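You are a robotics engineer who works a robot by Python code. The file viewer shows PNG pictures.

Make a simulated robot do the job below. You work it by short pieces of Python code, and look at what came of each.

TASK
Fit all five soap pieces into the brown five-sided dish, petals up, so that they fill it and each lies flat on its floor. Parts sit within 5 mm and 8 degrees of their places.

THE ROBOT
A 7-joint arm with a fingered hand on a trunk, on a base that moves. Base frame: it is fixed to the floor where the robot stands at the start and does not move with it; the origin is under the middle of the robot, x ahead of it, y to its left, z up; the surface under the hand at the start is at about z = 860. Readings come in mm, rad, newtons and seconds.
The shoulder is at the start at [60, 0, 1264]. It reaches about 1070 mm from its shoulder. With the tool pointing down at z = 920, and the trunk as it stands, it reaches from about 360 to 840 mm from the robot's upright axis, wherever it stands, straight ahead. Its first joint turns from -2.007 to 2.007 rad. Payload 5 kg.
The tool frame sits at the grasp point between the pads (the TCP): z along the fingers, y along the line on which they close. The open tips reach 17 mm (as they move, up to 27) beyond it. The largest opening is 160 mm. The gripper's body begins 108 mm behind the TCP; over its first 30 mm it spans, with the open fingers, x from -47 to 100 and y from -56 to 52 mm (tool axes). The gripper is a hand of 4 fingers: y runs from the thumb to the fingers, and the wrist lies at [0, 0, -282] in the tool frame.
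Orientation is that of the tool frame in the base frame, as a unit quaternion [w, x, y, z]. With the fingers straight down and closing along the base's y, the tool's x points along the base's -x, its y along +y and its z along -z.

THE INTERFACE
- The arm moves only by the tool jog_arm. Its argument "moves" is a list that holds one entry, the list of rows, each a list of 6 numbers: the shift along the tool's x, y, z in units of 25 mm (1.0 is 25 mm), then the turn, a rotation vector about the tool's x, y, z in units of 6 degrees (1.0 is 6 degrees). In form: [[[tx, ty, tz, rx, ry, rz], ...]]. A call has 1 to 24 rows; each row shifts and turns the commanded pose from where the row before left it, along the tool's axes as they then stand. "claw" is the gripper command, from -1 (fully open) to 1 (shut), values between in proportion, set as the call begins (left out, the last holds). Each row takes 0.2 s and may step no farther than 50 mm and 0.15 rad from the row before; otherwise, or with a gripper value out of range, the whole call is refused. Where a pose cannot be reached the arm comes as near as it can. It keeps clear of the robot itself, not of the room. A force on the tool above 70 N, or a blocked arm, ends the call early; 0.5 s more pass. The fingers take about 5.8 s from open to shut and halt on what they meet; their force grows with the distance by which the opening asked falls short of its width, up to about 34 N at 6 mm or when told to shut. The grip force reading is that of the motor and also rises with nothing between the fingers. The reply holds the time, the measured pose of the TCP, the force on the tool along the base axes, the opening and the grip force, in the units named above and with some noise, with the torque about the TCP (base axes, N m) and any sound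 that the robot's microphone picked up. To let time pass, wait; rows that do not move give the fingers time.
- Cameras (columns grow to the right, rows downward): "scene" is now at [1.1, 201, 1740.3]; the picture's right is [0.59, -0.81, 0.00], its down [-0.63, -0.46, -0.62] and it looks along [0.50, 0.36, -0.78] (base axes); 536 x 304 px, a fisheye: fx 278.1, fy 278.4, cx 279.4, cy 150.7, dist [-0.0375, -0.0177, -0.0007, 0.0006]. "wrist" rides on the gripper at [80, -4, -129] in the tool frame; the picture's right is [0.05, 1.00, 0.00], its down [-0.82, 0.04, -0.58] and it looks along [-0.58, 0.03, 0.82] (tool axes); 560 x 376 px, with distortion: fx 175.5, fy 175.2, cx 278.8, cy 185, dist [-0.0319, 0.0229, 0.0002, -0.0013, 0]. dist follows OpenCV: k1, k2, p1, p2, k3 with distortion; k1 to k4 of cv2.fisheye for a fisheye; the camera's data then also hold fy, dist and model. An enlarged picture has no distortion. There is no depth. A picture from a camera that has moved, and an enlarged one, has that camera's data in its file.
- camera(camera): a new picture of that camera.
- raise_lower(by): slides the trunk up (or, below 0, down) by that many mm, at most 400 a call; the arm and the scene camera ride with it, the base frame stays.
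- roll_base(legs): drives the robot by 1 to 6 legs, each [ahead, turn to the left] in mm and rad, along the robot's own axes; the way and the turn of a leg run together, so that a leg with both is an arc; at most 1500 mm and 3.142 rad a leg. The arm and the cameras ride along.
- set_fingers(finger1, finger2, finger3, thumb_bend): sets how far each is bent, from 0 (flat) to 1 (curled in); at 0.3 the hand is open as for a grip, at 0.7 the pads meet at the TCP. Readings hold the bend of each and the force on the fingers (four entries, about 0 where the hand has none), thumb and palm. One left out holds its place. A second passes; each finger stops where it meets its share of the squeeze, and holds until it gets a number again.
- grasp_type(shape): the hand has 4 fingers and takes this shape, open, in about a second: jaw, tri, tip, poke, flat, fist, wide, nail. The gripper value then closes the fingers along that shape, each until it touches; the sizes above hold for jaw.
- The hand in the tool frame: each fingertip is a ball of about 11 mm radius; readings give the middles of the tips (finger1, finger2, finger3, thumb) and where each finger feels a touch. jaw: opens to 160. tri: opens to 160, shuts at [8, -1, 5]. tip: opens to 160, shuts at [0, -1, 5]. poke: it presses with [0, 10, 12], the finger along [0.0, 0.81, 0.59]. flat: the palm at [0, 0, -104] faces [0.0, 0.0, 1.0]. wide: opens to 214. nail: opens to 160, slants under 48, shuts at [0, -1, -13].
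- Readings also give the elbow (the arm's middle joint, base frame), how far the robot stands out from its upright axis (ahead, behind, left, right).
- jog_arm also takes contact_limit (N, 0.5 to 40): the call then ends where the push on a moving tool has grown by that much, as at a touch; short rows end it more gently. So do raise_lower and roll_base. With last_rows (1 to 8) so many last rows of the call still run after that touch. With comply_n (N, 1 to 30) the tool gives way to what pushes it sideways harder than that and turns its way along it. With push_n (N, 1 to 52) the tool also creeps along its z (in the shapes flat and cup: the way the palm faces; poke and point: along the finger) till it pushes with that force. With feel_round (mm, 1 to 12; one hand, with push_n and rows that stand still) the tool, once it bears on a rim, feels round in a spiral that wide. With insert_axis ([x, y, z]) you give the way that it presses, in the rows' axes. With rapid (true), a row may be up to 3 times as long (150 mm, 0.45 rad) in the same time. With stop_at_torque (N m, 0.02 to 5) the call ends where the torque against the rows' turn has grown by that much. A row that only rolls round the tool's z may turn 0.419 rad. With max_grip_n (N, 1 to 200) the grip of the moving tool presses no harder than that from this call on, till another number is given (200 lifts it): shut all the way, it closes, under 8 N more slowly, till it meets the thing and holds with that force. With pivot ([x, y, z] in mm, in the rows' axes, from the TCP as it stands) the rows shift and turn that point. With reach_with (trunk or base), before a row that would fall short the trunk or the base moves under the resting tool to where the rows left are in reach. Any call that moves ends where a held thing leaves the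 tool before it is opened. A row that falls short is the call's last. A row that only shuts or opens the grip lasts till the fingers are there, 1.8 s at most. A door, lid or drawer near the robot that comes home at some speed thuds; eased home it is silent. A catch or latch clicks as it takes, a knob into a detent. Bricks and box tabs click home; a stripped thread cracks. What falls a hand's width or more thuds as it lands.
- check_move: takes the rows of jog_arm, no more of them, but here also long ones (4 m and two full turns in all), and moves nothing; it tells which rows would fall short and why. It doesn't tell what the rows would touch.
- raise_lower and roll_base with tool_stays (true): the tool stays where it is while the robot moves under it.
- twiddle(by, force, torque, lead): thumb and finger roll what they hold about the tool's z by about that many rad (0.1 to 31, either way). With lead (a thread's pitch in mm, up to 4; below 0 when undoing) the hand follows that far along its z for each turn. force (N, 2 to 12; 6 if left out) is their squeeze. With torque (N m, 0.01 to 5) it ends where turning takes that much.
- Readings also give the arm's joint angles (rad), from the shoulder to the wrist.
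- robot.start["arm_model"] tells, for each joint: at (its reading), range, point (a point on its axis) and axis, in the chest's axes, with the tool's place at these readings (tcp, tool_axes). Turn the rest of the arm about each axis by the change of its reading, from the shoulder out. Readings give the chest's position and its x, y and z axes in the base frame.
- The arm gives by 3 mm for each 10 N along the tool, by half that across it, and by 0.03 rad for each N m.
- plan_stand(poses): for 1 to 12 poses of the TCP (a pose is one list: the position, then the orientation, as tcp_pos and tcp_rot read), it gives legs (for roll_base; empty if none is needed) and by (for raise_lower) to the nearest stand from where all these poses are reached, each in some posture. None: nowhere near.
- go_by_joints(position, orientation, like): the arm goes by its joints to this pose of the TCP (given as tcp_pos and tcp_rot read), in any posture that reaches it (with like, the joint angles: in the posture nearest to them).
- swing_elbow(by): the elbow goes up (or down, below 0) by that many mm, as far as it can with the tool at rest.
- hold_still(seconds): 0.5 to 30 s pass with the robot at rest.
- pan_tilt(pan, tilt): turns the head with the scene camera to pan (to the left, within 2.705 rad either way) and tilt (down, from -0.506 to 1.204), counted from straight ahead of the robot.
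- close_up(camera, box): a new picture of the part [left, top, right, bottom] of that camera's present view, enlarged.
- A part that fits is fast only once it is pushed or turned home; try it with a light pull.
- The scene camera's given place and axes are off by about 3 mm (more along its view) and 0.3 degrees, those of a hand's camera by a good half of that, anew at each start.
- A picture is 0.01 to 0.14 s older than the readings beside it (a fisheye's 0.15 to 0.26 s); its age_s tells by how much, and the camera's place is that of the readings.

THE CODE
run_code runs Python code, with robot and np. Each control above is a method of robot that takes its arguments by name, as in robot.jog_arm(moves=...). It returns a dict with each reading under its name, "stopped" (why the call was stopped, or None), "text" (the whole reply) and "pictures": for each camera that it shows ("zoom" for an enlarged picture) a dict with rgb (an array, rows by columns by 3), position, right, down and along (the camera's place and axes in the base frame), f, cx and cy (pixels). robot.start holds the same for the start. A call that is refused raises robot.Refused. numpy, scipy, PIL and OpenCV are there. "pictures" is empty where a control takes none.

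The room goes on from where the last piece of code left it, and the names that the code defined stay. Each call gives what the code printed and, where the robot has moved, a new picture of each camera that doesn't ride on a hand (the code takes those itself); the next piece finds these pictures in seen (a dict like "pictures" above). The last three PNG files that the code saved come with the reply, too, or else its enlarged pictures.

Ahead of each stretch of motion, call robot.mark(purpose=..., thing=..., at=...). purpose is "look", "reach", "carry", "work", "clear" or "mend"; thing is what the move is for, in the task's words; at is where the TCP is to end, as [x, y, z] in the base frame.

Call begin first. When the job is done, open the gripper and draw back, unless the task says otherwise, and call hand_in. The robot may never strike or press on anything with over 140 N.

Request:
begin()

```text
The code runs in /workdir/runs/start0.
time: 0.0
tcp_pos: [485.1, -204.7, 1152.3]
tcp_rot: [0.0, 0.0, 1.0, 0.0]
contact_force: [0.2, -0.4, 0.3]
moment: [0.01, 0.01, 0.05]
gripper_width: 160.2
grip_force: 0.1
shape: jaw
bend: [0.3, 0.3, 0.3, 0.3]
finger forces: [0.0, 0.0, 0.0, 0.0, 0.0, 0.0]
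fingertips: [[29.5, 90.1, 7.5], [-0.8, 89.6, 7.0], [-30.1, 89.8, 6.3], [-0.6, -92.0, 4.1]]
joint angles: [0.143, 0.248, -0.346, 1.955, -0.202, 1.121, -2.412]
elbow: [187.1, -28.5, 1631.6]
trunk travel left (down, up): [-873.0, 117.0]
robot x, y, heading: [2.3, 2.3, -0.004]
stands out: [552.0, 302.0, 345.0, 345.0]
chest position: [-0.6, 0.3, 1263.5]
chest axes: [[1.0, 0.0, 0.0], [0.0, 1.0, 0.0], [0.0, 0.0, 1.0]]
head pan, tilt: [0.628, 0.902]
at 0 s; pictures: scene
```

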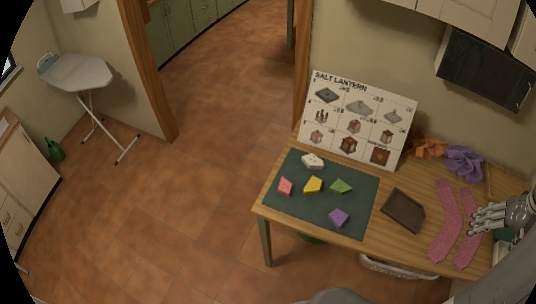

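```python
import json
print(robot.start.keys())
print(robot.start["arm_model"])
p=robot.start["pictures"]["scene"]
print({k:v for k,v in p.items() if k!='rgb'})
r=robot.close_up(camera="scene", box=[255,135,445,255])
print(r['text'])
print({k:v for k,v in r['pictures']['zoom'].items() if k!='rgb'}, r['pictures']['zoom']['rgb'].shape)
```

```text
dict_keys(['stopped', 'text', 'time', 'tcp_pos', 'tcp_rot', 'contact_force', 'moment', 'gripper_width', 'grip_force', 'shape', 'bend', 'finger forces', 'fingertips', 'joint angles', 'elbow', 'trunk travel left (down, up)', 'robot x, y, heading', 'stands out', 'chest position', 'chest axes', 'head pan, tilt', 'pictures', 'arm_model'])
{'at': [0.14259, 0.24749, -0.34627, 1.95459, -0.20193, 1.12015, -2.41274], 'range': [[-1.95477, 1.95477], [-0.31416, 2.70526], [-2.56563, 2.56563], [0.03491, 2.56563], [-2.86234, 2.86234], [-2.86234, 2.86234], [-3.00197, 3.00197]], 'point': [[60.0, 0.0, -99.9], [59.9, 0.0, 0.1], [88.1, -4.1, 112.6], [187.5, -31.9, 366.1], [297.3, -92.7, 325.7], [484.9, -204.6, 171.5], [484.9, -204.6, 101.5]], 'axis': [[0.0, 0.0, -1.0], [0.1421, 0.9899, 0.0], [0.2424, -0.0348, 0.9696], [0.4594, 0.8843, -0.0831], [0.7016, -0.4186, -0.5767], [0.646, 0.5767, -0.5001], [0.0001, 0.0, -1.0]], 'slides': [False, False, False, False, False, False, False], 'tcp': [484.9, -204.6, -110.2], 'tool_axes': [[-1.0, 0.0001, -0.0001], [0.0001, 1.0, 0.0], [0.0001, 0.0, -1.0]]}
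{'position': array([1.1000e+00, 2.0100e+02, 1.7403e+03]), 'right': array([ 0.5875, -0.8092,  0.    ]), 'down': array([-0.6347, -0.4608, -0.6204]), 'along': array([ 0.502 ,  0.3645, -0.7843]), 'f': 278.1, 'cx': 279.4, 'cy': 150.7, 'fy': 278.4, 'dist': array([-0.0375, -0.0177, -0.0007,  0.0006]), 'model': 'fisheye', 'age_s': 0.153}
2.30 times; it has an f, cx and cy of its own
{'position': array([1.1000e+00, 2.0100e+02, 1.7403e+03]), 'right': array([ 0.5875, -0.8092,  0.    ]), 'down': array([-0.6347, -0.4608, -0.6204]), 'along': array([ 0.502 ,  0.3645, -0.7843]), 'f': 640.8, 'cx': 59.3, 'cy': 138.8, 'age_s': 0.153} (536, 536, 3)
at 0 s; pictures: 002_zoom.png
```

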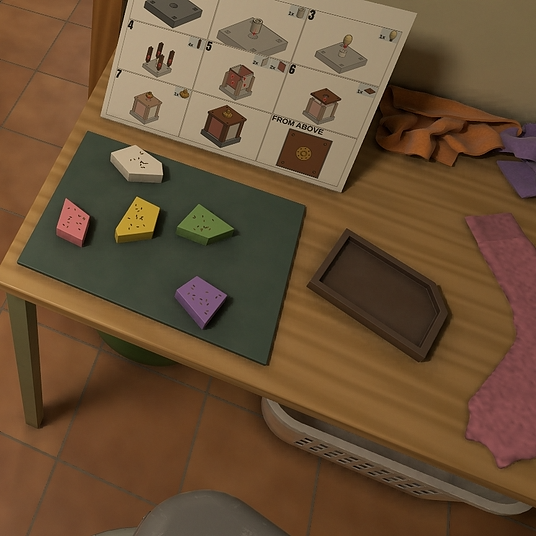

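```python
from PIL import Image
import cv2, pickle
Z={}
def zoom(name, c, s=50, cam="scene"):
    r=robot.close_up(camera=cam, box=[c[0]-s/2,c[1]-s/2,c[0]+s/2,c[1]+s/2])
    z=r['pictures']['zoom']; Z[name]=z
    print(name, r['text'], z['rgb'].shape, z['f'], z['cx'], z['cy'], z['along'], z['right'])
    return z
for n,c,s in [('white',(313,161),44),('red',(286,186),44),('yellow',(313,185),44),('green',(341,186),44),('purple',(339,217),44),('dish',(404,210),60)]:
    zoom(n,c,s)
Image.fromarray(np.hstack([Z[n]['rgb'] for n in ['white','red']])).save('a.png')
Image.fromarray(np.hstack([Z[n]['rgb'] for n in ['yellow','green']])).save('b.png')
Image.fromarray(np.hstack([Z[n]['rgb'] for n in ['purple','dish']])).save('c.png')
```

```text
white 7.19 times; it has an f, cx and cy of its own (536, 536, 3) 1999.5 22.1 192.4 [ 0.502   0.3645 -0.7843] [ 0.5875 -0.8092  0.    ]
red 7.19 times; it has an f, cx and cy of its own (536, 536, 3) 1999.5 219.2 10.2 [ 0.502   0.3645 -0.7843] [ 0.5875 -0.8092  0.    ]
yellow 7.19 times; it has an f, cx and cy of its own (536, 536, 3) 1999.5 20.2 15.2 [ 0.502   0.3645 -0.7843] [ 0.5875 -0.8092  0.    ]
green 7.19 times; it has an f, cx and cy of its own (536, 536, 3) 1999.5 -191.8 3.3 [ 0.502   0.3645 -0.7843] [ 0.5875 -0.8092  0.    ]
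purple 7.19 times; it has an f, cx and cy of its own (536, 536, 3) 1999.5 -185.3 -235.4 [ 0.502   0.3645 -0.7843] [ 0.5875 -0.8092  0.    ]
dish 6.27 times; it has an f, cx and cy of its own (536, 536, 3) 1744.4 -623.7 -163.0 [ 0.502   0.3645 -0.7843] [ 0.5875 -0.8092  0.    ]
at 0 s; pictures: a.png, b.png, c.png
```

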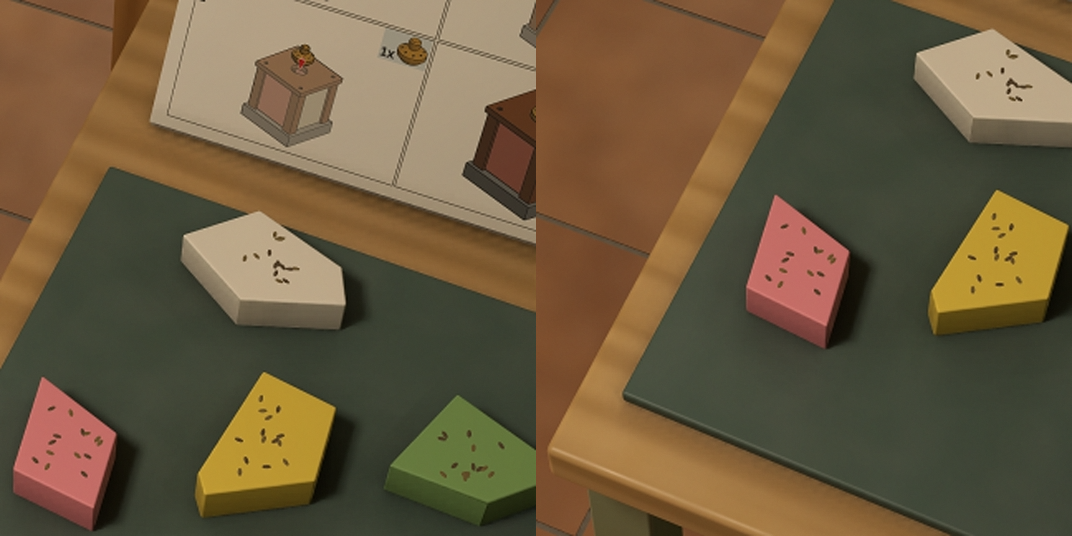

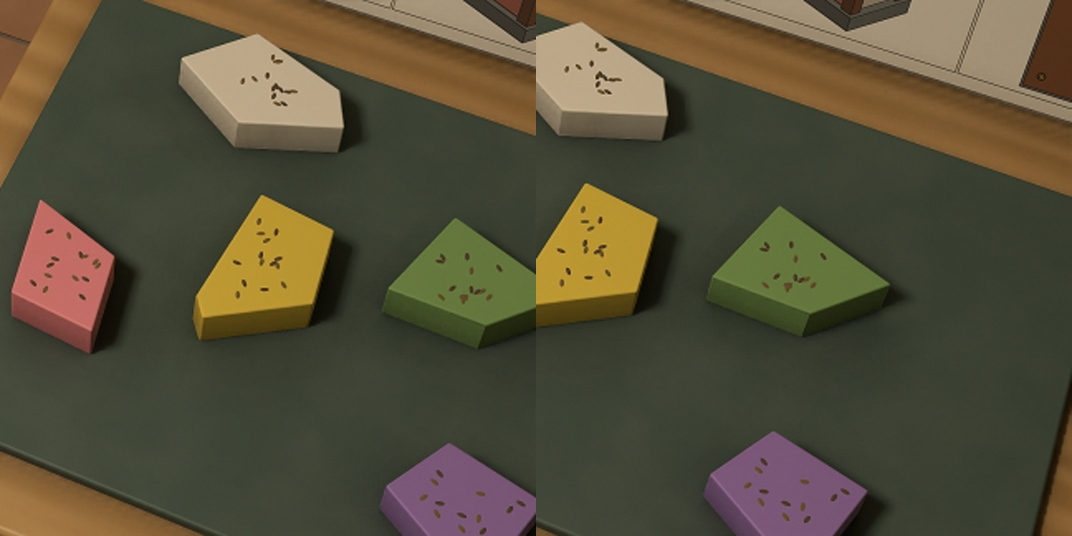

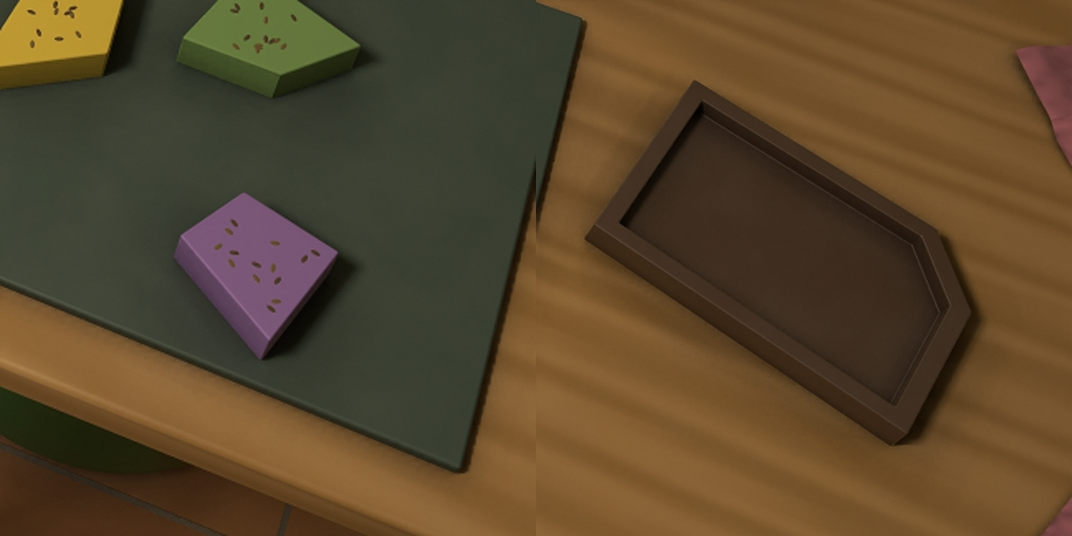

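```python
def ray(z,uv):
    uv=np.atleast_2d(np.array(uv,float))
    if 'dist' in z and z.get('dist') is not None:
        K=np.array([[z['f'],0,z['cx']],[0,z.get('fy',z['f']),z['cy']],[0,0,1.]])
        if z.get('model')=='fisheye':
            n=cv2.fisheye.undistortPoints(uv.reshape(-1,1,2),K,np.array(z['dist'],float)).reshape(-1,2)
        else:
            n=cv2.undistortPointsIter(uv.reshape(-1,1,2),K,np.array(z['dist'],float),None,None,(3,100,1e-9)).reshape(-1,2)
    else:
        n=np.c_[(uv[:,0]-z['cx'])/z['f'],(uv[:,1]-z['cy'])/z['f']]
    return n[:,:1]*np.array(z['right'])+n[:,1:]*np.array(z['down'])+np.array(z['along'])
def back(z,uv,h):
    d=ray(z,uv); P=np.array(z['position'],float)
    return P+d*((h-P[2])/d[:,2])[:,None]
def proj(z,X):
    X=np.atleast_2d(np.array(X,float))-np.array(z['position'])
    c=np.c_[X@z['right'],X@z['down'],X@z['along']]
    if 'dist' in z and z.get('dist') is not None:
        K=np.array([[z['f'],0,z['cx']],[0,z.get('fy',z['f']),z['cy']],[0,0,1.]])
        if z.get('model')=='fisheye':
            return cv2.fisheye.projectPoints(c.reshape(-1,1,3),np.zeros(3),np.zeros(3),K,np.array(z['dist'],float))[0].reshape(-1,2)
        return cv2.projectPoints(c.reshape(-1,1,3),np.zeros(3),np.zeros(3),K,np.array(z['dist'],float))[0].reshape(-1,2)
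    return np.c_[z['cx']+z['f']*c[:,0]/c[:,2], z['cy']+z['f']*c[:,1]/c[:,2]]
np.set_printoptions(precision=1,suppress=True,linewidth=160)
top={'white':[(183,236),(259,211),(341,267),(345,304),(238,299)],
'red':[(240,195),(313,251),(290,322),(211,286)],
'yellow':[(262,195),(333,230),(312,303),(201,314),(196,296)],
'green':[(244,206),(354,285),(271,313),(175,277)],
'purple':[(244,193),(338,252),(266,341),(181,237)]}
bot={'white':[(3,(340,329)),(4,(236,324))],'red':[(2,(289,348)),(3,(211,311))],'yellow':[(2,(307,327)),(3,(199,340))],'green':[(2,(267,336)),(3,(171,299))],'purple':[(2,(262,360)),(3,(175,257))]}
for n in top:
    z=Z[n]
    for i,b in bot[n]:
        B=back(z,b,863)[0]
        hs=np.arange(863,900,.1); e=[np.linalg.norm(proj(z,[B[0],B[1],h])[0]-top[n][i]) for h in hs]
        print(n,hs[np.argmin(e)]-863,min(e))
    P=back(z,top[n],885)
    print(n,P[:,:2].tolist().__repr__()[:0],P[:,:2], np.linalg.norm(P-np.roll(P,-1,0),axis=1))
D=back(Z['dish'],[(165,101),(384,235),(413,310),(361,408),(83,223)],878)
print(D,np.linalg.norm(D-np.roll(D,-1,0),axis=1))
r=robot.camera(camera='wrist'); W0=r['pictures']['wrist']; print({k:v for k,v in W0.items() if k!='rgb'})
Image.fromarray(W0['rgb']).resize((1120,752),Image.LANCZOS).save('a.png')
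Image.fromarray(Z['dish']['rgb']).resize((1072,1072),Image.LANCZOS).point(lambda v:min(255,int(v*2))).save('b.png')
```

```text
white 22.900000000005207 0.42633086163508727
white 22.800000000005184 1.6073994408683419
white  [[575.1 511.2]
 [613.5 487.2]
 [607.  432.2]
 [587.5 418.3]
 [557.4 465.3]] [45.3 55.4 23.9 55.8 49.2]
red 25.800000000005866 0.399306529595117
red 24.400000000005548 0.22113809008414645
red  [[457.8 519.6]
 [452.3 470.9]
 [412.5 457.3]
 [406.2 500.2]] [49.  42.  43.3 55.1]
yellow 23.500000000005343 0.34959391454465166
yellow 25.400000000005775 1.621017998637239
yellow  [[526.4 430.3]
 [529.5 390.4]
 [487.1 377.3]
 [450.  418. ]
 [457.  425.4]] [40.  44.4 55.  10.3 69.6]
green 21.400000000004866 4.118573705590648
green 21.000000000004775 2.064124226434252
green  [[572.2 343.8]
 [563.3 278.2]
 [525.4 303.8]
 [515.6 351.5]] [66.2 45.7 48.7 57.1]
purple 19.900000000004525 4.159919892494392
purple 21.400000000004866 0.5306452043272468
purple  [[460.  286.8]
 [459.2 237.9]
 [402.2 244.5]
 [423.5 299.7]] [48.9 57.4 59.1 38.8]
[[660.5 131.2 878. ]
 [649.9   7.2 878. ]
 [615.8 -17.5 878. ]
 [547.7 -11.3 878. ]
 [562.1 139.9 878. ]] [124.4  42.   68.4 151.9  98.8]
{'position': array([ 403.7, -208. , 1282.1]), 'right': array([-0.1,  1. , -0. ]), 'down': array([0.8, 0. , 0.6]), 'along': array([ 0.6,  0. , -0.8]), 'f': 175.5, 'cx': 278.8, 'cy': 185.0, 'fy': 175.2, 'dist': array([-0.,  0.,  0., -0.,  0.]), 'model': 'radial', 'age_s': 0.026}
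at 0 s; pictures: a.png, b.png
```

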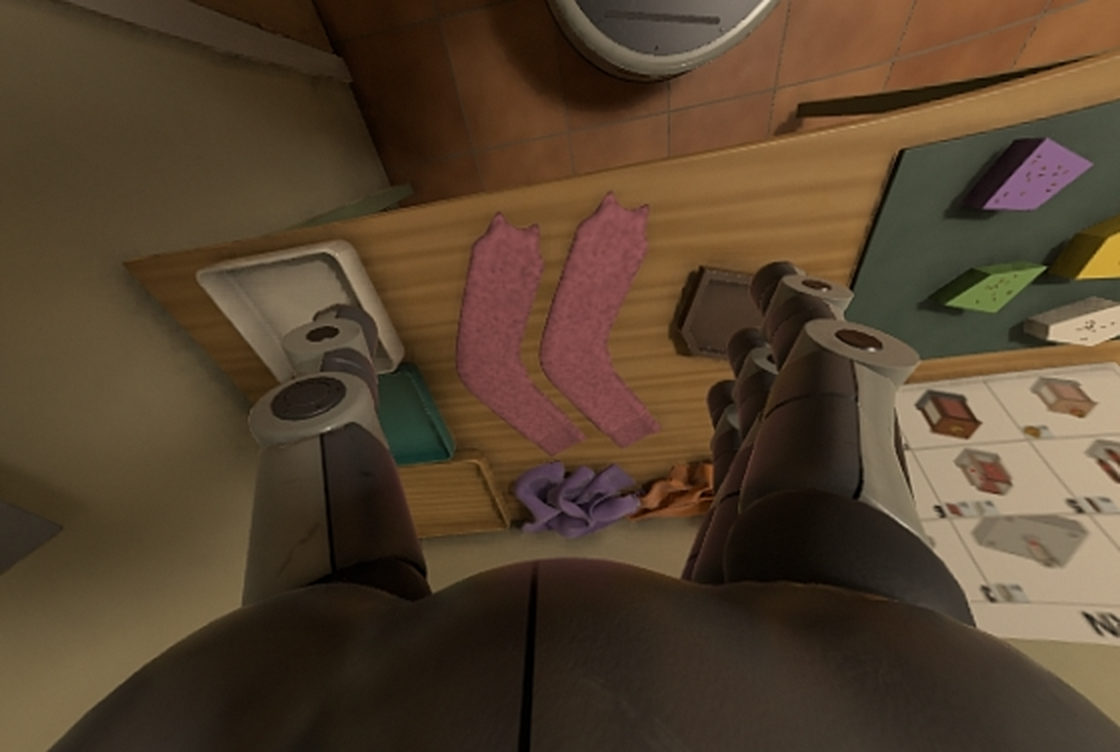

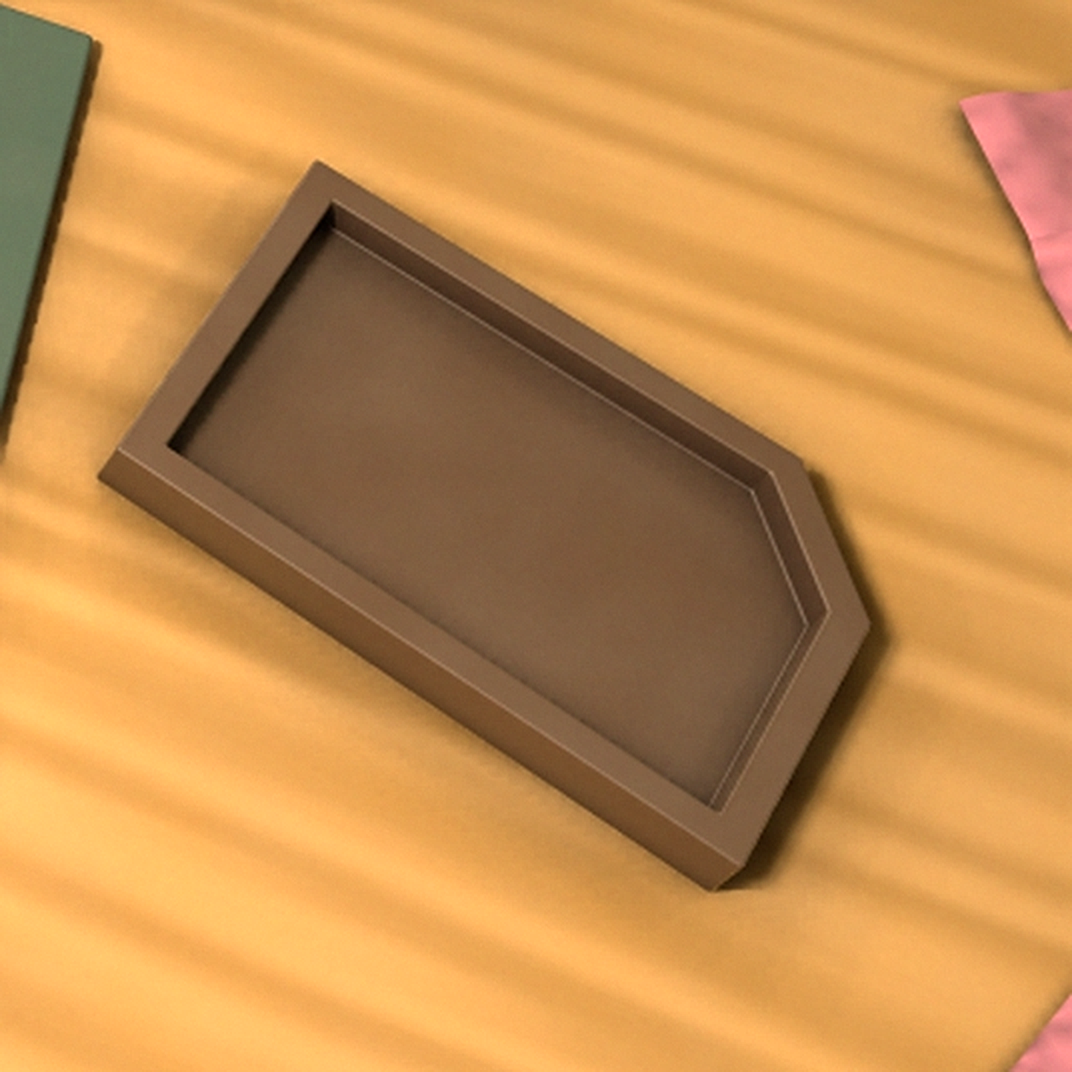

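```python
def zoomavg(cam, box, n=4):
    acc=None
    for i in range(n):
        z=robot.close_up(camera=cam, box=[float(b) for b in box])['pictures']['zoom']
        acc=z['rgb'].astype(np.float32) if acc is None else acc+z['rgb']
    z=dict(z); z['rgb']=acc/n
    return z
def show(ims,fn,s=2,g=1.0):
    a=np.hstack([np.clip(np.asarray(i,np.float32)*g,0,255) for i in ims]).astype(np.uint8)
    Image.fromarray(a).resize((int(a.shape[1]*s),int(a.shape[0]*s)),Image.BICUBIC).save(fn)
S0={}
for n,c,s in [('white',(313,161),24),('red',(286,186),24),('yellow',(313,185),24),('green',(341,186),24),('purple',(339,217),24),('dish',(403,210),48)]:
    S0[n]=zoomavg('scene',[c[0]-s/2,c[1]-s/2,c[0]+s/2,c[1]+s/2]); print(S0[n]['f'])
show([S0['white']['rgb'],S0['red']['rgb']],'a.png',1.5,1.4)
show([S0['yellow']['rgb'],S0['green']['rgb']],'b.png',1.5,1.4)
show([S0['purple']['rgb'],S0['dish']['rgb']],'c.png',1.5,1.8)
```

```text
1999.5
1999.5
1999.5
1999.5
1999.5
1999.5
at 0 s; pictures: a.png, b.png, c.png
```

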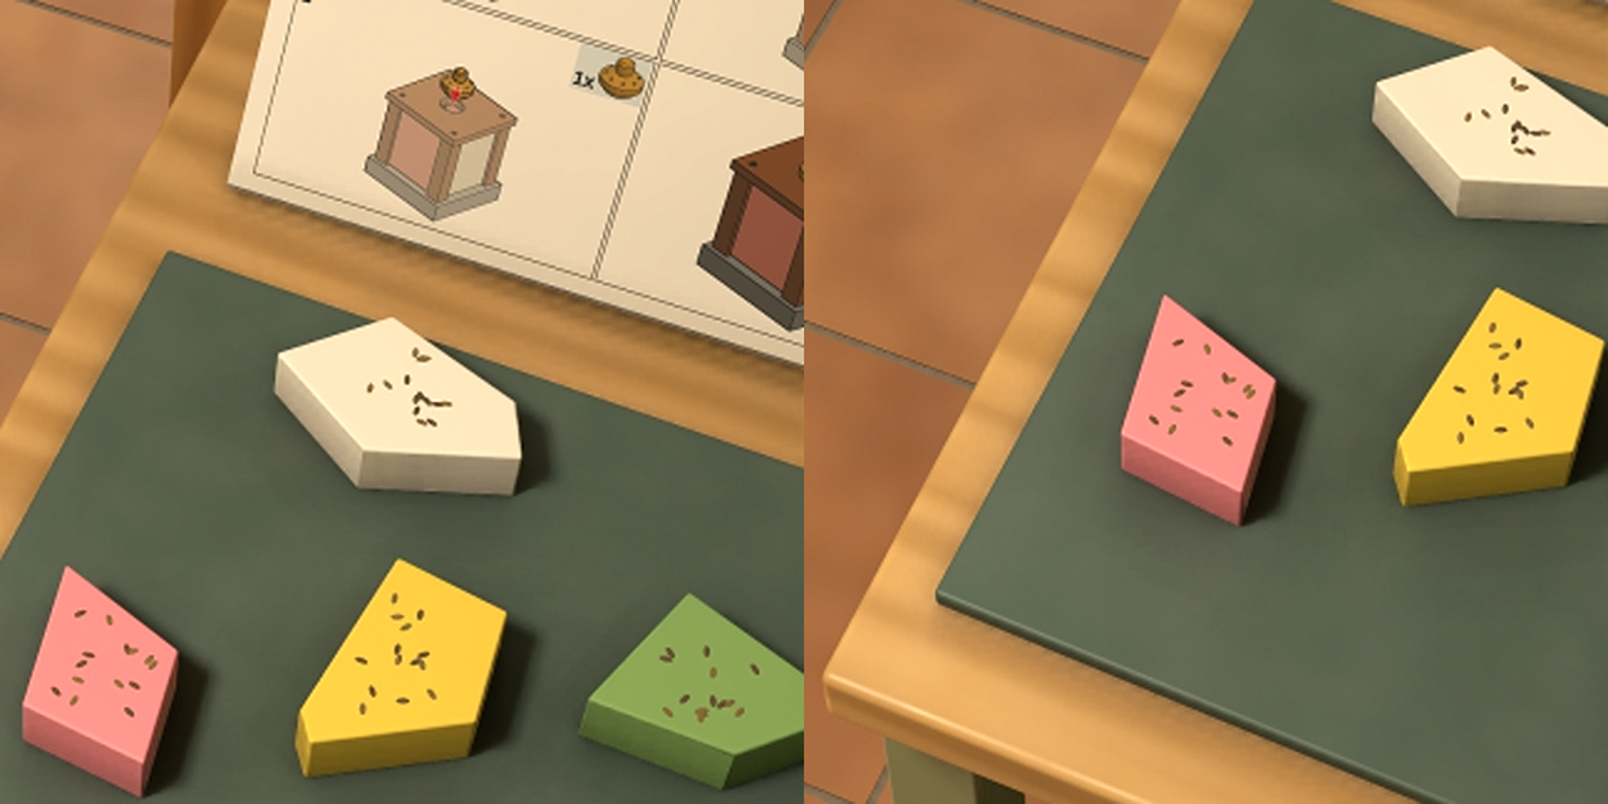

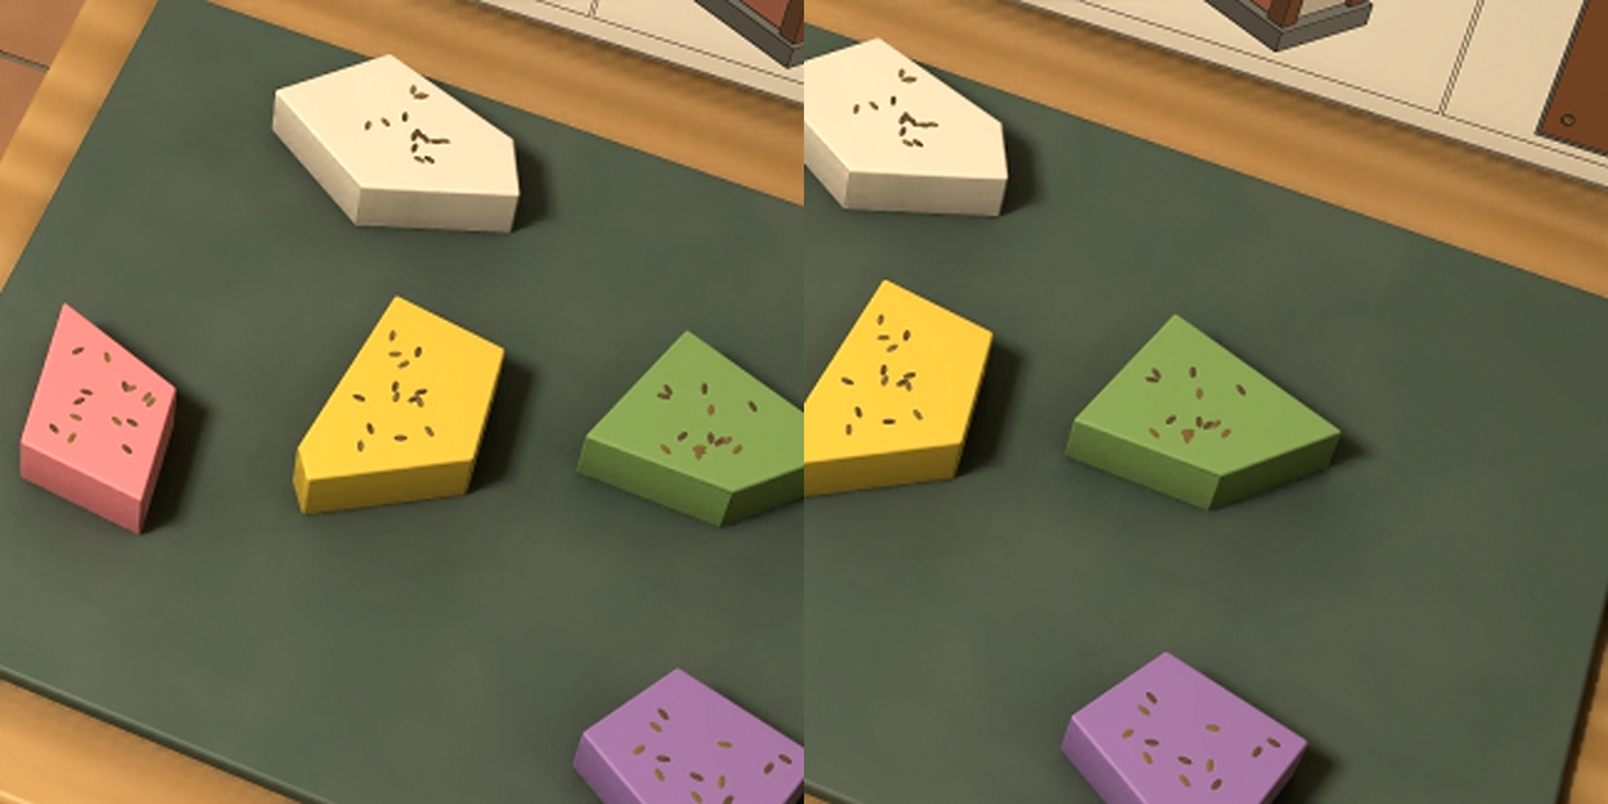

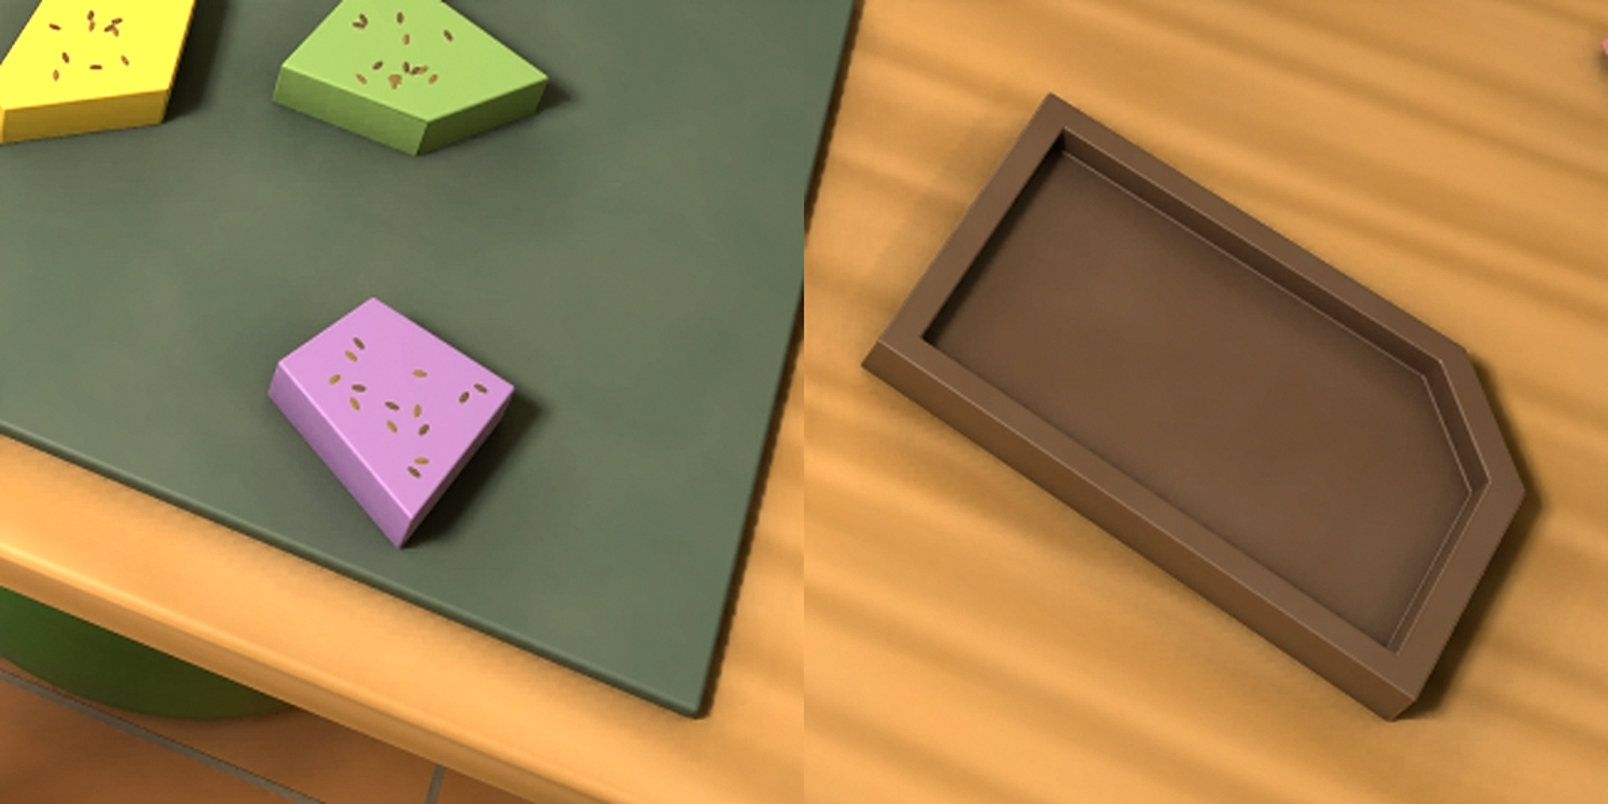

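```python
from scipy.ndimage import map_coordinates, gaussian_filter, gaussian_filter1d
from scipy.optimize import least_squares
def edge_pts(z,A,B,rng=4,n=14,m=0.12,minstr=1.5,sig=0.8):
    """search image edge near projected 3D segment A-B. returns uv, strength"""
    img=np.asarray(z['rgb'],np.float32)
    t=np.linspace(m,1-m,n)[:,None]
    X=np.array(A)*(1-t)+np.array(B)*t
    uv=proj(z,X); uv2=proj(z,X+(np.array(B)-np.array(A))*1e-3)
    d=uv2-uv; d/=np.linalg.norm(d,axis=1)[:,None]+1e-12
    nr=np.c_[-d[:,1],d[:,0]]
    s=np.arange(-rng-2,rng+2.01,0.25)
    out=[];st=[]
    H,Wd=img.shape[:2]
    for p,dd,nn in zip(uv,d,nr):
        if not(rng+3<p[0]<Wd-rng-4 and rng+3<p[1]<H-rng-4): continue
        prof=0
        for o in (-1.5,0,1.5):
            q=p+o*dd+s[:,None]*nn
            prof=prof+np.stack([map_coordinates(img[...,c],[q[:,1],q[:,0]],order=1) for c in range(3)],1)/3
        g=np.linalg.norm(gaussian_filter1d(prof,sig*4,axis=0,order=1),axis=1)*4
        g2=g.copy(); g2[np.abs(s)>rng]=0
        k=np.argmax(g2)
        if g[k]<minstr or g[k]<g[k-1] or g[k]<g[k+1]: continue
        den=g[k-1]-2*g[k]+g[k+1]; off=0.5*(g[k-1]-g[k+1])/den if den<0 else 0
        out.append(p+(s[k]+off*.25)*nn); st.append(g[k])
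    return np.array(out).reshape(-1,2),np.array(st)
def line_res(z,A,B,uv):
    d=ray(z,uv); d/=np.linalg.norm(d,axis=1)[:,None]
    P=np.array(z['position']); n=np.cross(np.array(A)-P,np.array(B)-P); n/=np.linalg.norm(n)
    return d@n*z['f']
def area(P): 
    P=np.array(P); return 0.5*np.sum(P[:,0]*np.roll(P[:,1],-1)-P[:,1]*np.roll(P[:,0],-1))
def ccw(P): 
    P=np.array(P)[:,:2]; return P if area(P)>0 else P[::-1].copy()
def angles(P):
    a=np.roll(P,1,0)-P;b=np.roll(P,-1,0)-P
    return np.degrees(np.arccos((a*b).sum(1)/np.linalg.norm(a,axis=1)/np.linalg.norm(b,axis=1)))
def lens(P): return np.linalg.norm(np.roll(P,-1,0)-P,axis=1)
def centroid(P):
    P=np.array(P);Q=np.roll(P,-1,0);c=P[:,0]*Q[:,1]-P[:,1]*Q[:,0]
    return ((P+Q)*c[:,None]).sum(0)/(3*c.sum())
def facing(z,P,i):
    a,b=P[i],P[(i+1)%len(P)]; n=np.array([b[1]-a[1],a[0]-b[0]]);n/=np.linalg.norm(n)
    v=np.array(z['position'])-np.r_[(a+b)/2,880]; return n@v[:2]/np.linalg.norm(v)
ZM=864
PC={}
for n in top:
    P=ccw(back(Z[n],top[n],ZM+24)); h=24; z=S0[n]; N=len(P)
    for it in range(3):
        obs=[]
        for i in range(N):
            j=(i+1)%N
            uv,_=edge_pts(z,np.r_[P[i],ZM+h],np.r_[P[j],ZM+h],rng=3 if it==0 else 2); obs.append((i,j,1,uv))
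            if facing(z,P,i)>0.2:
                uv,_=edge_pts(z,np.r_[P[i],ZM],np.r_[P[j],ZM],rng=4); obs.append((i,j,0,uv))
        def f(x):
            Q=x[:-1].reshape(-1,2)
            return np.concatenate([line_res(z,np.r_[Q[i],ZM+t*x[-1]],np.r_[Q[j],ZM+t*x[-1]],uv) for i,j,t,uv in obs if len(uv)])
        s=least_squares(f,np.r_[P.ravel(),h],loss='soft_l1',f_scale=.3); P=s.x[:-1].reshape(-1,2);h=s.x[-1]
    PC[n]=P
    print(n,'h',round(h,1),'rms',np.std(s.fun).round(2),'area',round(area(P)),'\n',P.round(1).tolist(),'\n len',lens(P),'ang',angles(P))
zd=S0['dish']
inn=(np.array([(1064,129),(1440,360),(1490,481),(1398,655),(921,338)])+.5)/1.5-.5-[536,0]
out=(np.array([(1051,93),(1467,349),(1526,491),(1416,701),(879,340)])+.5)/1.5-.5-[536,0]
DI=ccw(back(zd,inn,880));DO=ccw(back(zd,out,880))
print(DI,lens(DI),angles(DI),area(DI));print(DO,lens(DO),angles(DO))
for t,b in [((879,340),(862,365)),((1416,701),(1393,721)),((1440,360),(1423,377)),((1490,481),(1470,494)),((1064,129),(1061,151))]:
    t=(np.array(t)+.5)/1.5-.5-[536,0];b=(np.array(b)+.5)/1.5-.5-[536,0]
    T=back(zd,t,880)[0];hs=np.arange(850,880,.1); e=[np.linalg.norm(proj(zd,[T[0],T[1],h])[0]-b) for h in hs];print(880-hs[np.argmin(e)],min(e))
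```

```text
white h 22.5 rms 0.12 area 3263 
 [[556.7, 463.8], [586.2, 417.5], [605.9, 431.8], [612.8, 486.9], [574.5, 511.4]] 
 len [54.9 24.3 55.5 45.5 50.9] ang [126.8  86.5 133.3 115.5  77.9]
red h 22.4 rms 0.04 area 2212 
 [[404.7, 499.9], [410.1, 455.6], [451.7, 470.6], [457.4, 520.2]] 
 len [44.7 44.3 49.9 56.5] ang [104.2  77.  116.4  62.4]
yellow h 22.2 rms 0.12 area 2998 
 [[456.6, 425.4], [448.1, 416.2], [486.3, 376.8], [529.0, 389.8], [525.9, 430.7]] 
 len [12.4 54.9 44.7 41.  69.6] ang [137.1  93.3 117.1 102.6  90. ]
green h 23.3 rms 0.81 area 2699 
 [[515.0, 351.3], [525.1, 301.4], [562.3, 277.5], [570.9, 344.1]] 
 len [50.8 44.2 67.1 56.4] ang [ 71.2 134.2  64.7  89.9]
purple h 22.3 rms 0.04 area 2570 
 [[423.1, 300.5], [402.5, 243.6], [458.6, 237.9], [459.8, 287.3]] 
 len [60.5 56.4 49.4 39. ] ang [ 90.1  75.9  85.6 108.4]
[[561.1 140.2]
 [546.9 -10.4]
 [617.2 -16.7]
 [648.5   7.2]
 [659.5 130.9]] [151.3  70.6  39.4 124.1  98.8] [ 90.   89.7 137.5 132.4  90.4] 14593.943177050918
[[552.8 150.5]
 [536.3 -18.7]
 [620.3 -26.4]
 [657.2   1.6]
 [670.1 139.2]] [170.   84.3  46.3 138.2 117.9] [ 90.1  89.7 137.7 132.5  90.2]
17.59999999999718 0.1429738766988464
15.499999999996703 0.9889832486809135
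11.799999999995862 0.2453193736285531
11.499999999995794 2.2707198609798858
10.499999999995566 6.8882506608285805
at 0 s; pictures: none, as the robot has not moved
```

```python
np.set_printoptions(precision=2,suppress=True,linewidth=160)
top['green']=[(247,209),(357,287),(277,317),(180,280)]
n='green'
P=ccw(back(S0[n],top[n],ZM+22.3)); h=22.3; z=S0[n]; N=len(P)
for it in range(4):
    obs=[]
    for i in range(N):
        j=(i+1)%N
        uv,_=edge_pts(z,np.r_[P[i],ZM+h],np.r_[P[j],ZM+h],rng=3 if it==0 else 2); obs.append((i,j,1,uv))
        if facing(z,P,i)>0.2:
            uv,_=edge_pts(z,np.r_[P[i],ZM],np.r_[P[j],ZM],rng=4); obs.append((i,j,0,uv))
    def f(x):
        Q=x[:-1].reshape(-1,2)
        return np.concatenate([line_res(z,np.r_[Q[i],ZM+t*x[-1]],np.r_[Q[j],ZM+t*x[-1]],uv) for i,j,t,uv in obs if len(uv)])
    s=least_squares(f,np.r_[P.ravel(),h],loss='soft_l1',f_scale=.3); P=s.x[:-1].reshape(-1,2);h=s.x[-1]
PC[n]=P
print(n,'h',round(h,1),'rms',np.std(s.fun).round(2),'area',round(area(P)),'\n',P.round(1).tolist(),'\n len',lens(P),'ang',angles(P))
for i in range(4):
    r=robot.camera(camera='wrist'); w=r['pictures']['wrist']; print(w['position'],w['along'].tolist(),w['right'].tolist(), r.get('tcp_pos'))
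print(r['text'])
for i in range(3):
    w=robot.camera(camera='scene')['pictures']['scene']; print(w['position'],w['along'].tolist())
sc=w
print('board bottom', back(Z['white'],[(150,122),(535,243)],860), back(sc,[(396,170)],860))
for hh in (1050,1100,1150): print('board top',hh,back(sc,[(313,70),(418,101)],hh))
zz=zoomavg('scene',[440,160,536,256],1); z2=zoomavg('scene',[280,0,536,256],1)
show([zz['rgb'],z2['rgb']],'a.png',1.5,1.5)
```

```text
green h 23.3 rms 0.81 area 2699 
 [[515.0, 351.3], [525.1, 301.4], [562.3, 277.5], [570.9, 344.1]] 
 len [50.85 44.22 67.11 56.42] ang [ 71.2  134.21  64.67  89.93]
[ 403.7 -208.  1282.1] [0.5774, 0.028, -0.816] [-0.0503, 0.9988, -0.0013] None
[ 403.7 -208.  1282.1] [0.5774, 0.028, -0.816] [-0.0503, 0.9988, -0.0013] None
[ 403.7 -208.  1282.1] [0.5774, 0.028, -0.816] [-0.0503, 0.9988, -0.0013] None
[ 403.7 -208.  1282.1] [0.5774, 0.028, -0.816] [-0.0503, 0.9988, -0.0013] None
taken
[   1.1  201.  1740.3] [0.502, 0.3645, -0.7843]
[   1.1  201.  1740.3] [0.502, 0.3645, -0.7843]
[   1.1  201.  1740.3] [0.502, 0.3645, -0.7843]
board bottom [[649.88 580.81 860.  ]
 [701.64 360.85 860.  ]] [[763.53 164.77 860.  ]]
board top 1050 [[ 886.94  665.05 1050.  ]
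 [1002.63  205.53 1050.  ]]
board top 1100 [[ 822.78  631.44 1100.  ]
 [ 930.08  205.2  1100.  ]]
board top 1150 [[ 758.62  597.83 1150.  ]
 [ 857.54  204.87 1150.  ]]
at 0 s; pictures: a.png
```

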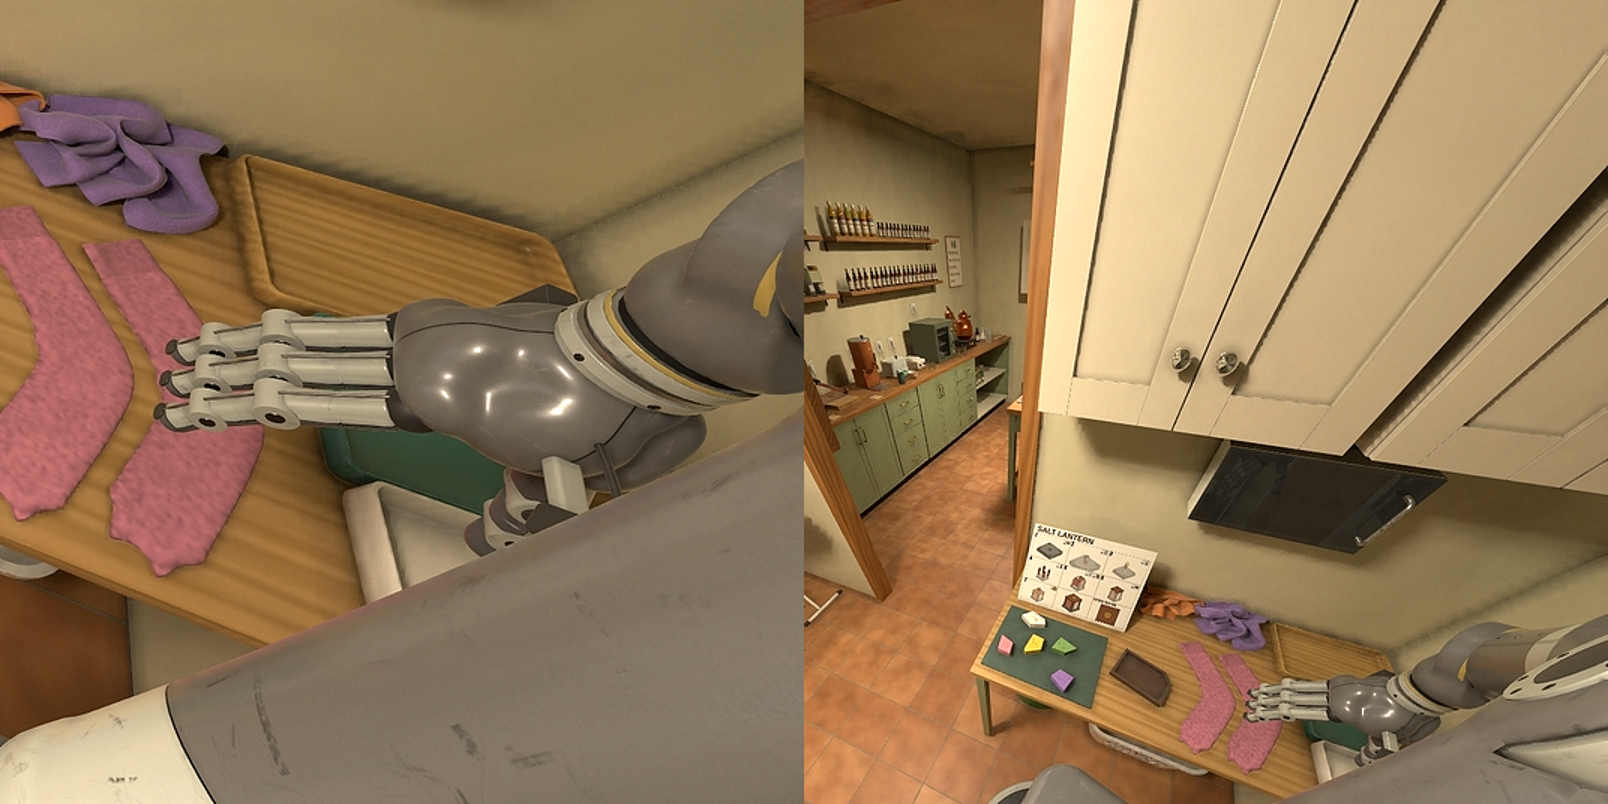

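```python
def overlay(z,polys,fn=None,s=2,g=1.4,crop=None):
    a=np.clip(np.asarray(z['rgb'],np.float32)*g,0,255).astype(np.uint8)
    o=np.zeros(2)
    if crop is not None:
        l,t,r_,b=[int(c) for c in crop]; l=max(l,0);t=max(t,0); a=a[t:b,l:r_]; o=np.array([l,t])
    a=cv2.resize(a,None,fx=s,fy=s,interpolation=cv2.INTER_CUBIC)
    for X,col in polys:
        X=np.array(X); 
        XX=np.vstack([np.linspace(X[i],X[(i+1)%len(X)],8,endpoint=False) for i in range(len(X))])
        uv=((proj(z,XX)-o+.5)*s-.5)
        cv2.polylines(a,[np.round(np.clip(uv,-1e5,1e5)*16).astype(np.int32)],True,col,1,cv2.LINE_AA,4)
    if fn: Image.fromarray(a).save(fn)
    return a
def at(P,h): return np.c_[np.array(P)[:,:2],np.full(len(P),h)]
for (i,j,t,uv) in obs: print(i,j,t,line_res(z,np.r_[P[i],ZM+t*h],np.r_[P[j],ZM+t*h],uv))
a=overlay(S0['green'],[(at(P,ZM+h),(255,0,0)),(at(P,ZM),(0,0,255))],'a.png',5,1.8,[160,190,380,360])
tb=back(zz,np.array([(245,150),(555,240)])/1.5,860); print('table back edge',tb)
nw=np.array([np.cos(np.radians(13.2)),np.sin(np.radians(13.2)),0]); dw=tb@nw; print(dw)
def on_plane(z,uv,n,d):
    r=ray(z,uv);P=z['position'];return P+r*((d-P@n)/(r@n))[:,None]
q=lambda *p:np.array(p)/1.5-[536,0]
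print('hood back bottom',on_plane(z2,q((1187,503)),nw,dw.mean()))
for dd in (50,100,200,300,350):
    print(dd,'hood front',on_plane(z2,q((1188,517),(1355,553),(1228,444)),nw,dw.mean()-dd).round().tolist(),'cab',on_plane(z2,q((1040,412),(1345,452)),nw,dw.mean()-dd).round().tolist())
```

```text
0 1 1 [0.45 0.53 0.36 0.5  0.33 0.4  0.3  0.33 0.36 0.28 0.32 0.17 0.22 0.11]
0 1 0 [-0.5  -0.5  -0.43 -0.43 -0.36 -0.4  -0.34 -0.55 -0.29 -0.23 -0.26 -0.18 -0.27 -0.11]
1 2 1 [-0.98 -0.87 -0.98 -1.   -0.98 -1.   -0.98 -0.97 -1.05 -1.   -1.   -1.04 -1.02 -1.09]
1 2 0 [0.74 0.73 1.31 1.86 1.5  1.63 2.8  1.43 1.64 2.19 1.07 1.54 2.41 0.88]
2 3 1 [ 0.01 -0.01  0.03 -0.   -0.04 -0.01 -0.04  0.05 -0.    0.    0.01  0.02 -0.01 -0.01]
3 0 1 [ 0.   -0.09 -0.01  0.07  0.04  0.06  0.03 -0.07 -0.03  0.   -0.05 -0.    0.02  0.02]
table back edge [[1133.37 -280.67  860.  ]
 [1200.3  -610.13  860.  ]]
[1039.33 1029.27]
hood back bottom [[1015.27  200.8  1241.24]]
50 hood front [[969.0, 178.0, 1224.0], [1067.0, -237.0, 1221.0], [967.0, 186.0, 1434.0]] cab [[853.0, 672.0, 1445.0], [1020.0, -38.0, 1453.0]]
100 hood front [[918.0, 179.0, 1252.0], [1010.0, -214.0, 1249.0], [916.0, 186.0, 1451.0]] cab [[808.0, 647.0, 1461.0], [966.0, -25.0, 1468.0]]
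200 hood front [[814.0, 182.0, 1307.0], [896.0, -167.0, 1304.0], [813.0, 188.0, 1483.0]] cab [[717.0, 597.0, 1492.0], [857.0, 0.0, 1499.0]]
300 hood front [[711.0, 184.0, 1362.0], [782.0, -120.0, 1360.0], [710.0, 190.0, 1516.0]] cab [[626.0, 546.0, 1524.0], [748.0, 26.0, 1529.0]]
350 hood front [[659.0, 186.0, 1389.0], [726.0, -97.0, 1387.0], [658.0, 191.0, 1532.0]] cab [[581.0, 521.0, 1540.0], [694.0, 38.0, 1545.0]]
at 0 s; pictures: a.png
```

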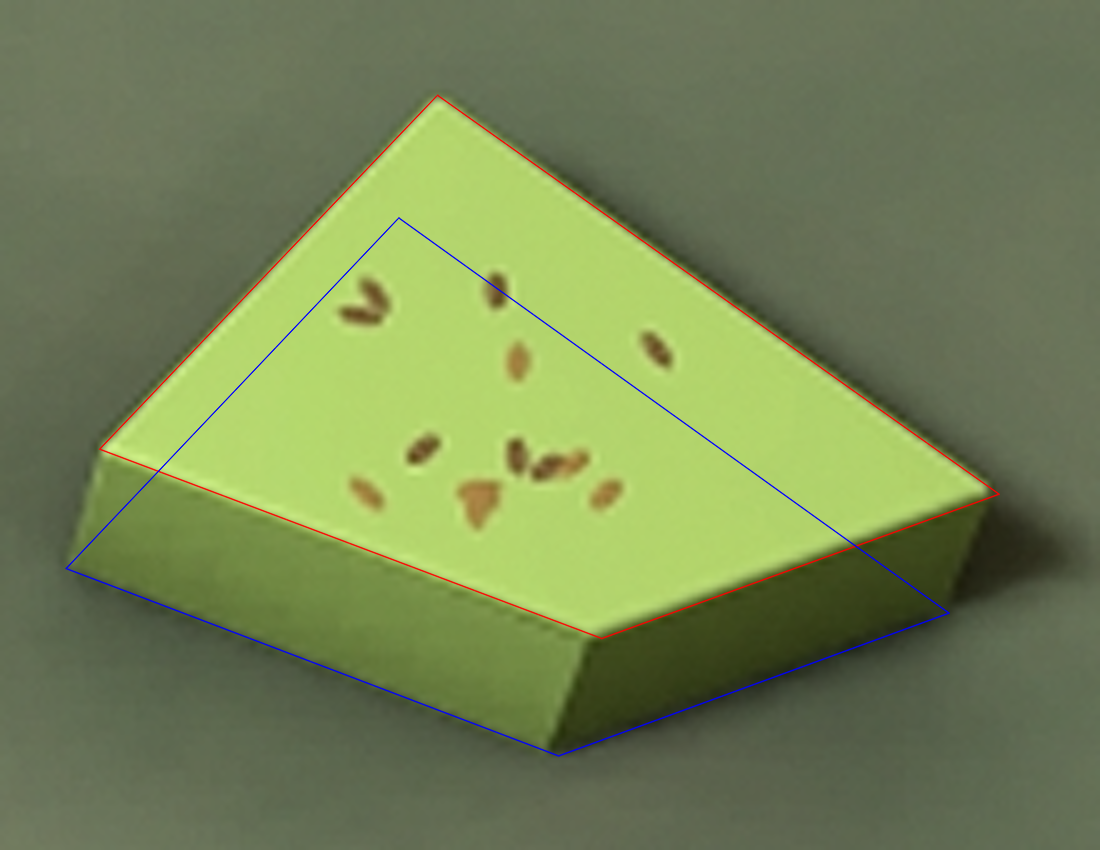

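```python
def fit_top(z,P,h,rng=2,its=3):
    N=len(P)
    for it in range(its):
        obs=[(i,(i+1)%N,edge_pts(z,np.r_[P[i],h],np.r_[P[(i+1)%N],h],rng=rng)[0]) for i in range(N)]
        def f(x):
            Q=x.reshape(-1,2)
            return np.concatenate([line_res(z,np.r_[Q[i],h],np.r_[Q[j],h],uv) for i,j,uv in obs if len(uv)]+[1e-3*(x-P.ravel())])
        s=least_squares(f,P.ravel(),loss='soft_l1',f_scale=.3); P=s.x.reshape(-1,2)
    return P
PC['green']=fit_top(S0['green'],PC['green'],ZM+22.3); print(PC['green'],lens(PC['green']),angles(PC['green']))
DI=ccw(back(zd,inn,877));DO=ccw(back(zd,out,877)); print(lens(DI))
from scipy.optimize import minimize
def R2(a): return np.array([[np.cos(a),-np.sin(a)],[np.sin(a),np.cos(a)]])
def place(P,x): return P@R2(x[2]).T+x[:2]
def onormals(P):
    e=np.roll(P,-1,0)-P; n=np.c_[e[:,1],-e[:,0]]; return n/np.linalg.norm(n,axis=1)[:,None]
def edang(P,i): e=P[(i+1)%len(P)]-P[i]; return np.arctan2(e[1],e[0])
names=['yellow','white','green','purple','red']
# piece edge that lies along a dish wall, the wall, rough centre in dish frame
ini={'purple':(0,0,(29,25)),'red':(0,0,(78,26)),'yellow':(3,0,(129,36)),'white':(2,3,(93,73)),'green':(2,3,(28,73))}
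adj=[('purple',1,'red',3),('red',1,'yellow',2),('yellow',1,'white',0),('white',4,'red',2),('white',3,'green',1),('green',0,'purple',2)]
def solve_layout(SH,DI):
    a0=edang(DI,0)
    x0=np.concatenate([np.r_[DI[0]+R2(a0)@np.array(ini[n][2]),edang(DI,ini[n][1])-edang(SH[n],ini[n][0])] for n in names]+[[0]])
    nd=onormals(DI)
    def gaps(x):
        Q={n:place(SH[n],x[3*k:3*k+3]) for k,n in enumerate(names)}
        g=[(-(Q[n]-DI[w])@nd[w]) for n in names for w in range(5)]
        for a,i,b,j in adj: g.append((Q[b]-Q[a][i])@onormals(Q[a])[i])
        return np.concatenate(g)
    s=minimize(lambda x:np.log(np.sum(np.exp(-np.clip(gaps(x),-20,50)/.25)))*.25,x0,method='BFGS')
    L={n:s.x[3*k:3*k+3] for k,n in enumerate(names)}
    return L,gaps(s.x).min()
SH={n:PC[n]-centroid(PC[n]) for n in names}
L,g=solve_layout(SH,DI); print('min gap',g)
for n in names: print(n,centroid(PC[n]),L[n][:2],np.degrees(L[n][2]))
COL={'yellow':(230,190,30),'white':(150,150,150),'green':(60,160,40),'purple':(150,70,200),'red':(240,80,80)}
def plot(polys,fn,c=(603,60),s=5,size=(1000,800),circ=[]):
    a=np.full((size[1],size[0],3),255,np.uint8)
    T=lambda P:np.c_[size[0]/2-(np.atleast_2d(P)[:,1]-c[1])*s,size[1]/2-(np.atleast_2d(P)[:,0]-c[0])*s]
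    for P,col in polys:
        cv2.polylines(a,[np.round(T(P)*16).astype(np.int32)],True,col,1,cv2.LINE_AA,4)
        for i,p in enumerate(T(P*0.85+0.15*centroid(P))): cv2.putText(a,str(i),tuple(p.astype(int)),0,.5,col,1)
    for p,r_,col in circ: cv2.circle(a,tuple(T(p)[0].astype(int)),int(r_*s),col,1,cv2.LINE_AA)
    Image.fromarray(a).save(fn)
plot([(DI,(90,50,20))]+[(place(SH[n],L[n]),COL[n]) for n in names],'a.png')
```

```text
[[515.23 351.47]
 [525.44 302.29]
 [562.99 278.24]
 [571.59 344.21]] [50.22 44.59 66.52 56.82] [ 70.92 134.38  64.78  89.91]
[151.79  70.8   39.57 124.53  99.13]
min gap 0.9457648870705871
yellow [493.85 406.88] [585.63   8.33] -189.4503883940313
white [586.35 465.31] [628.62  39.89] 2.0154391332888464
green [545.36 320.48] [635.36 105.08] 2.131745001495137
purple [434.82 265.88] [584.24 107.84] 14.694369149079192
red [431.08 487.51] [581.41  59.11] -12.05250166706666
at 0 s; pictures: a.png
```

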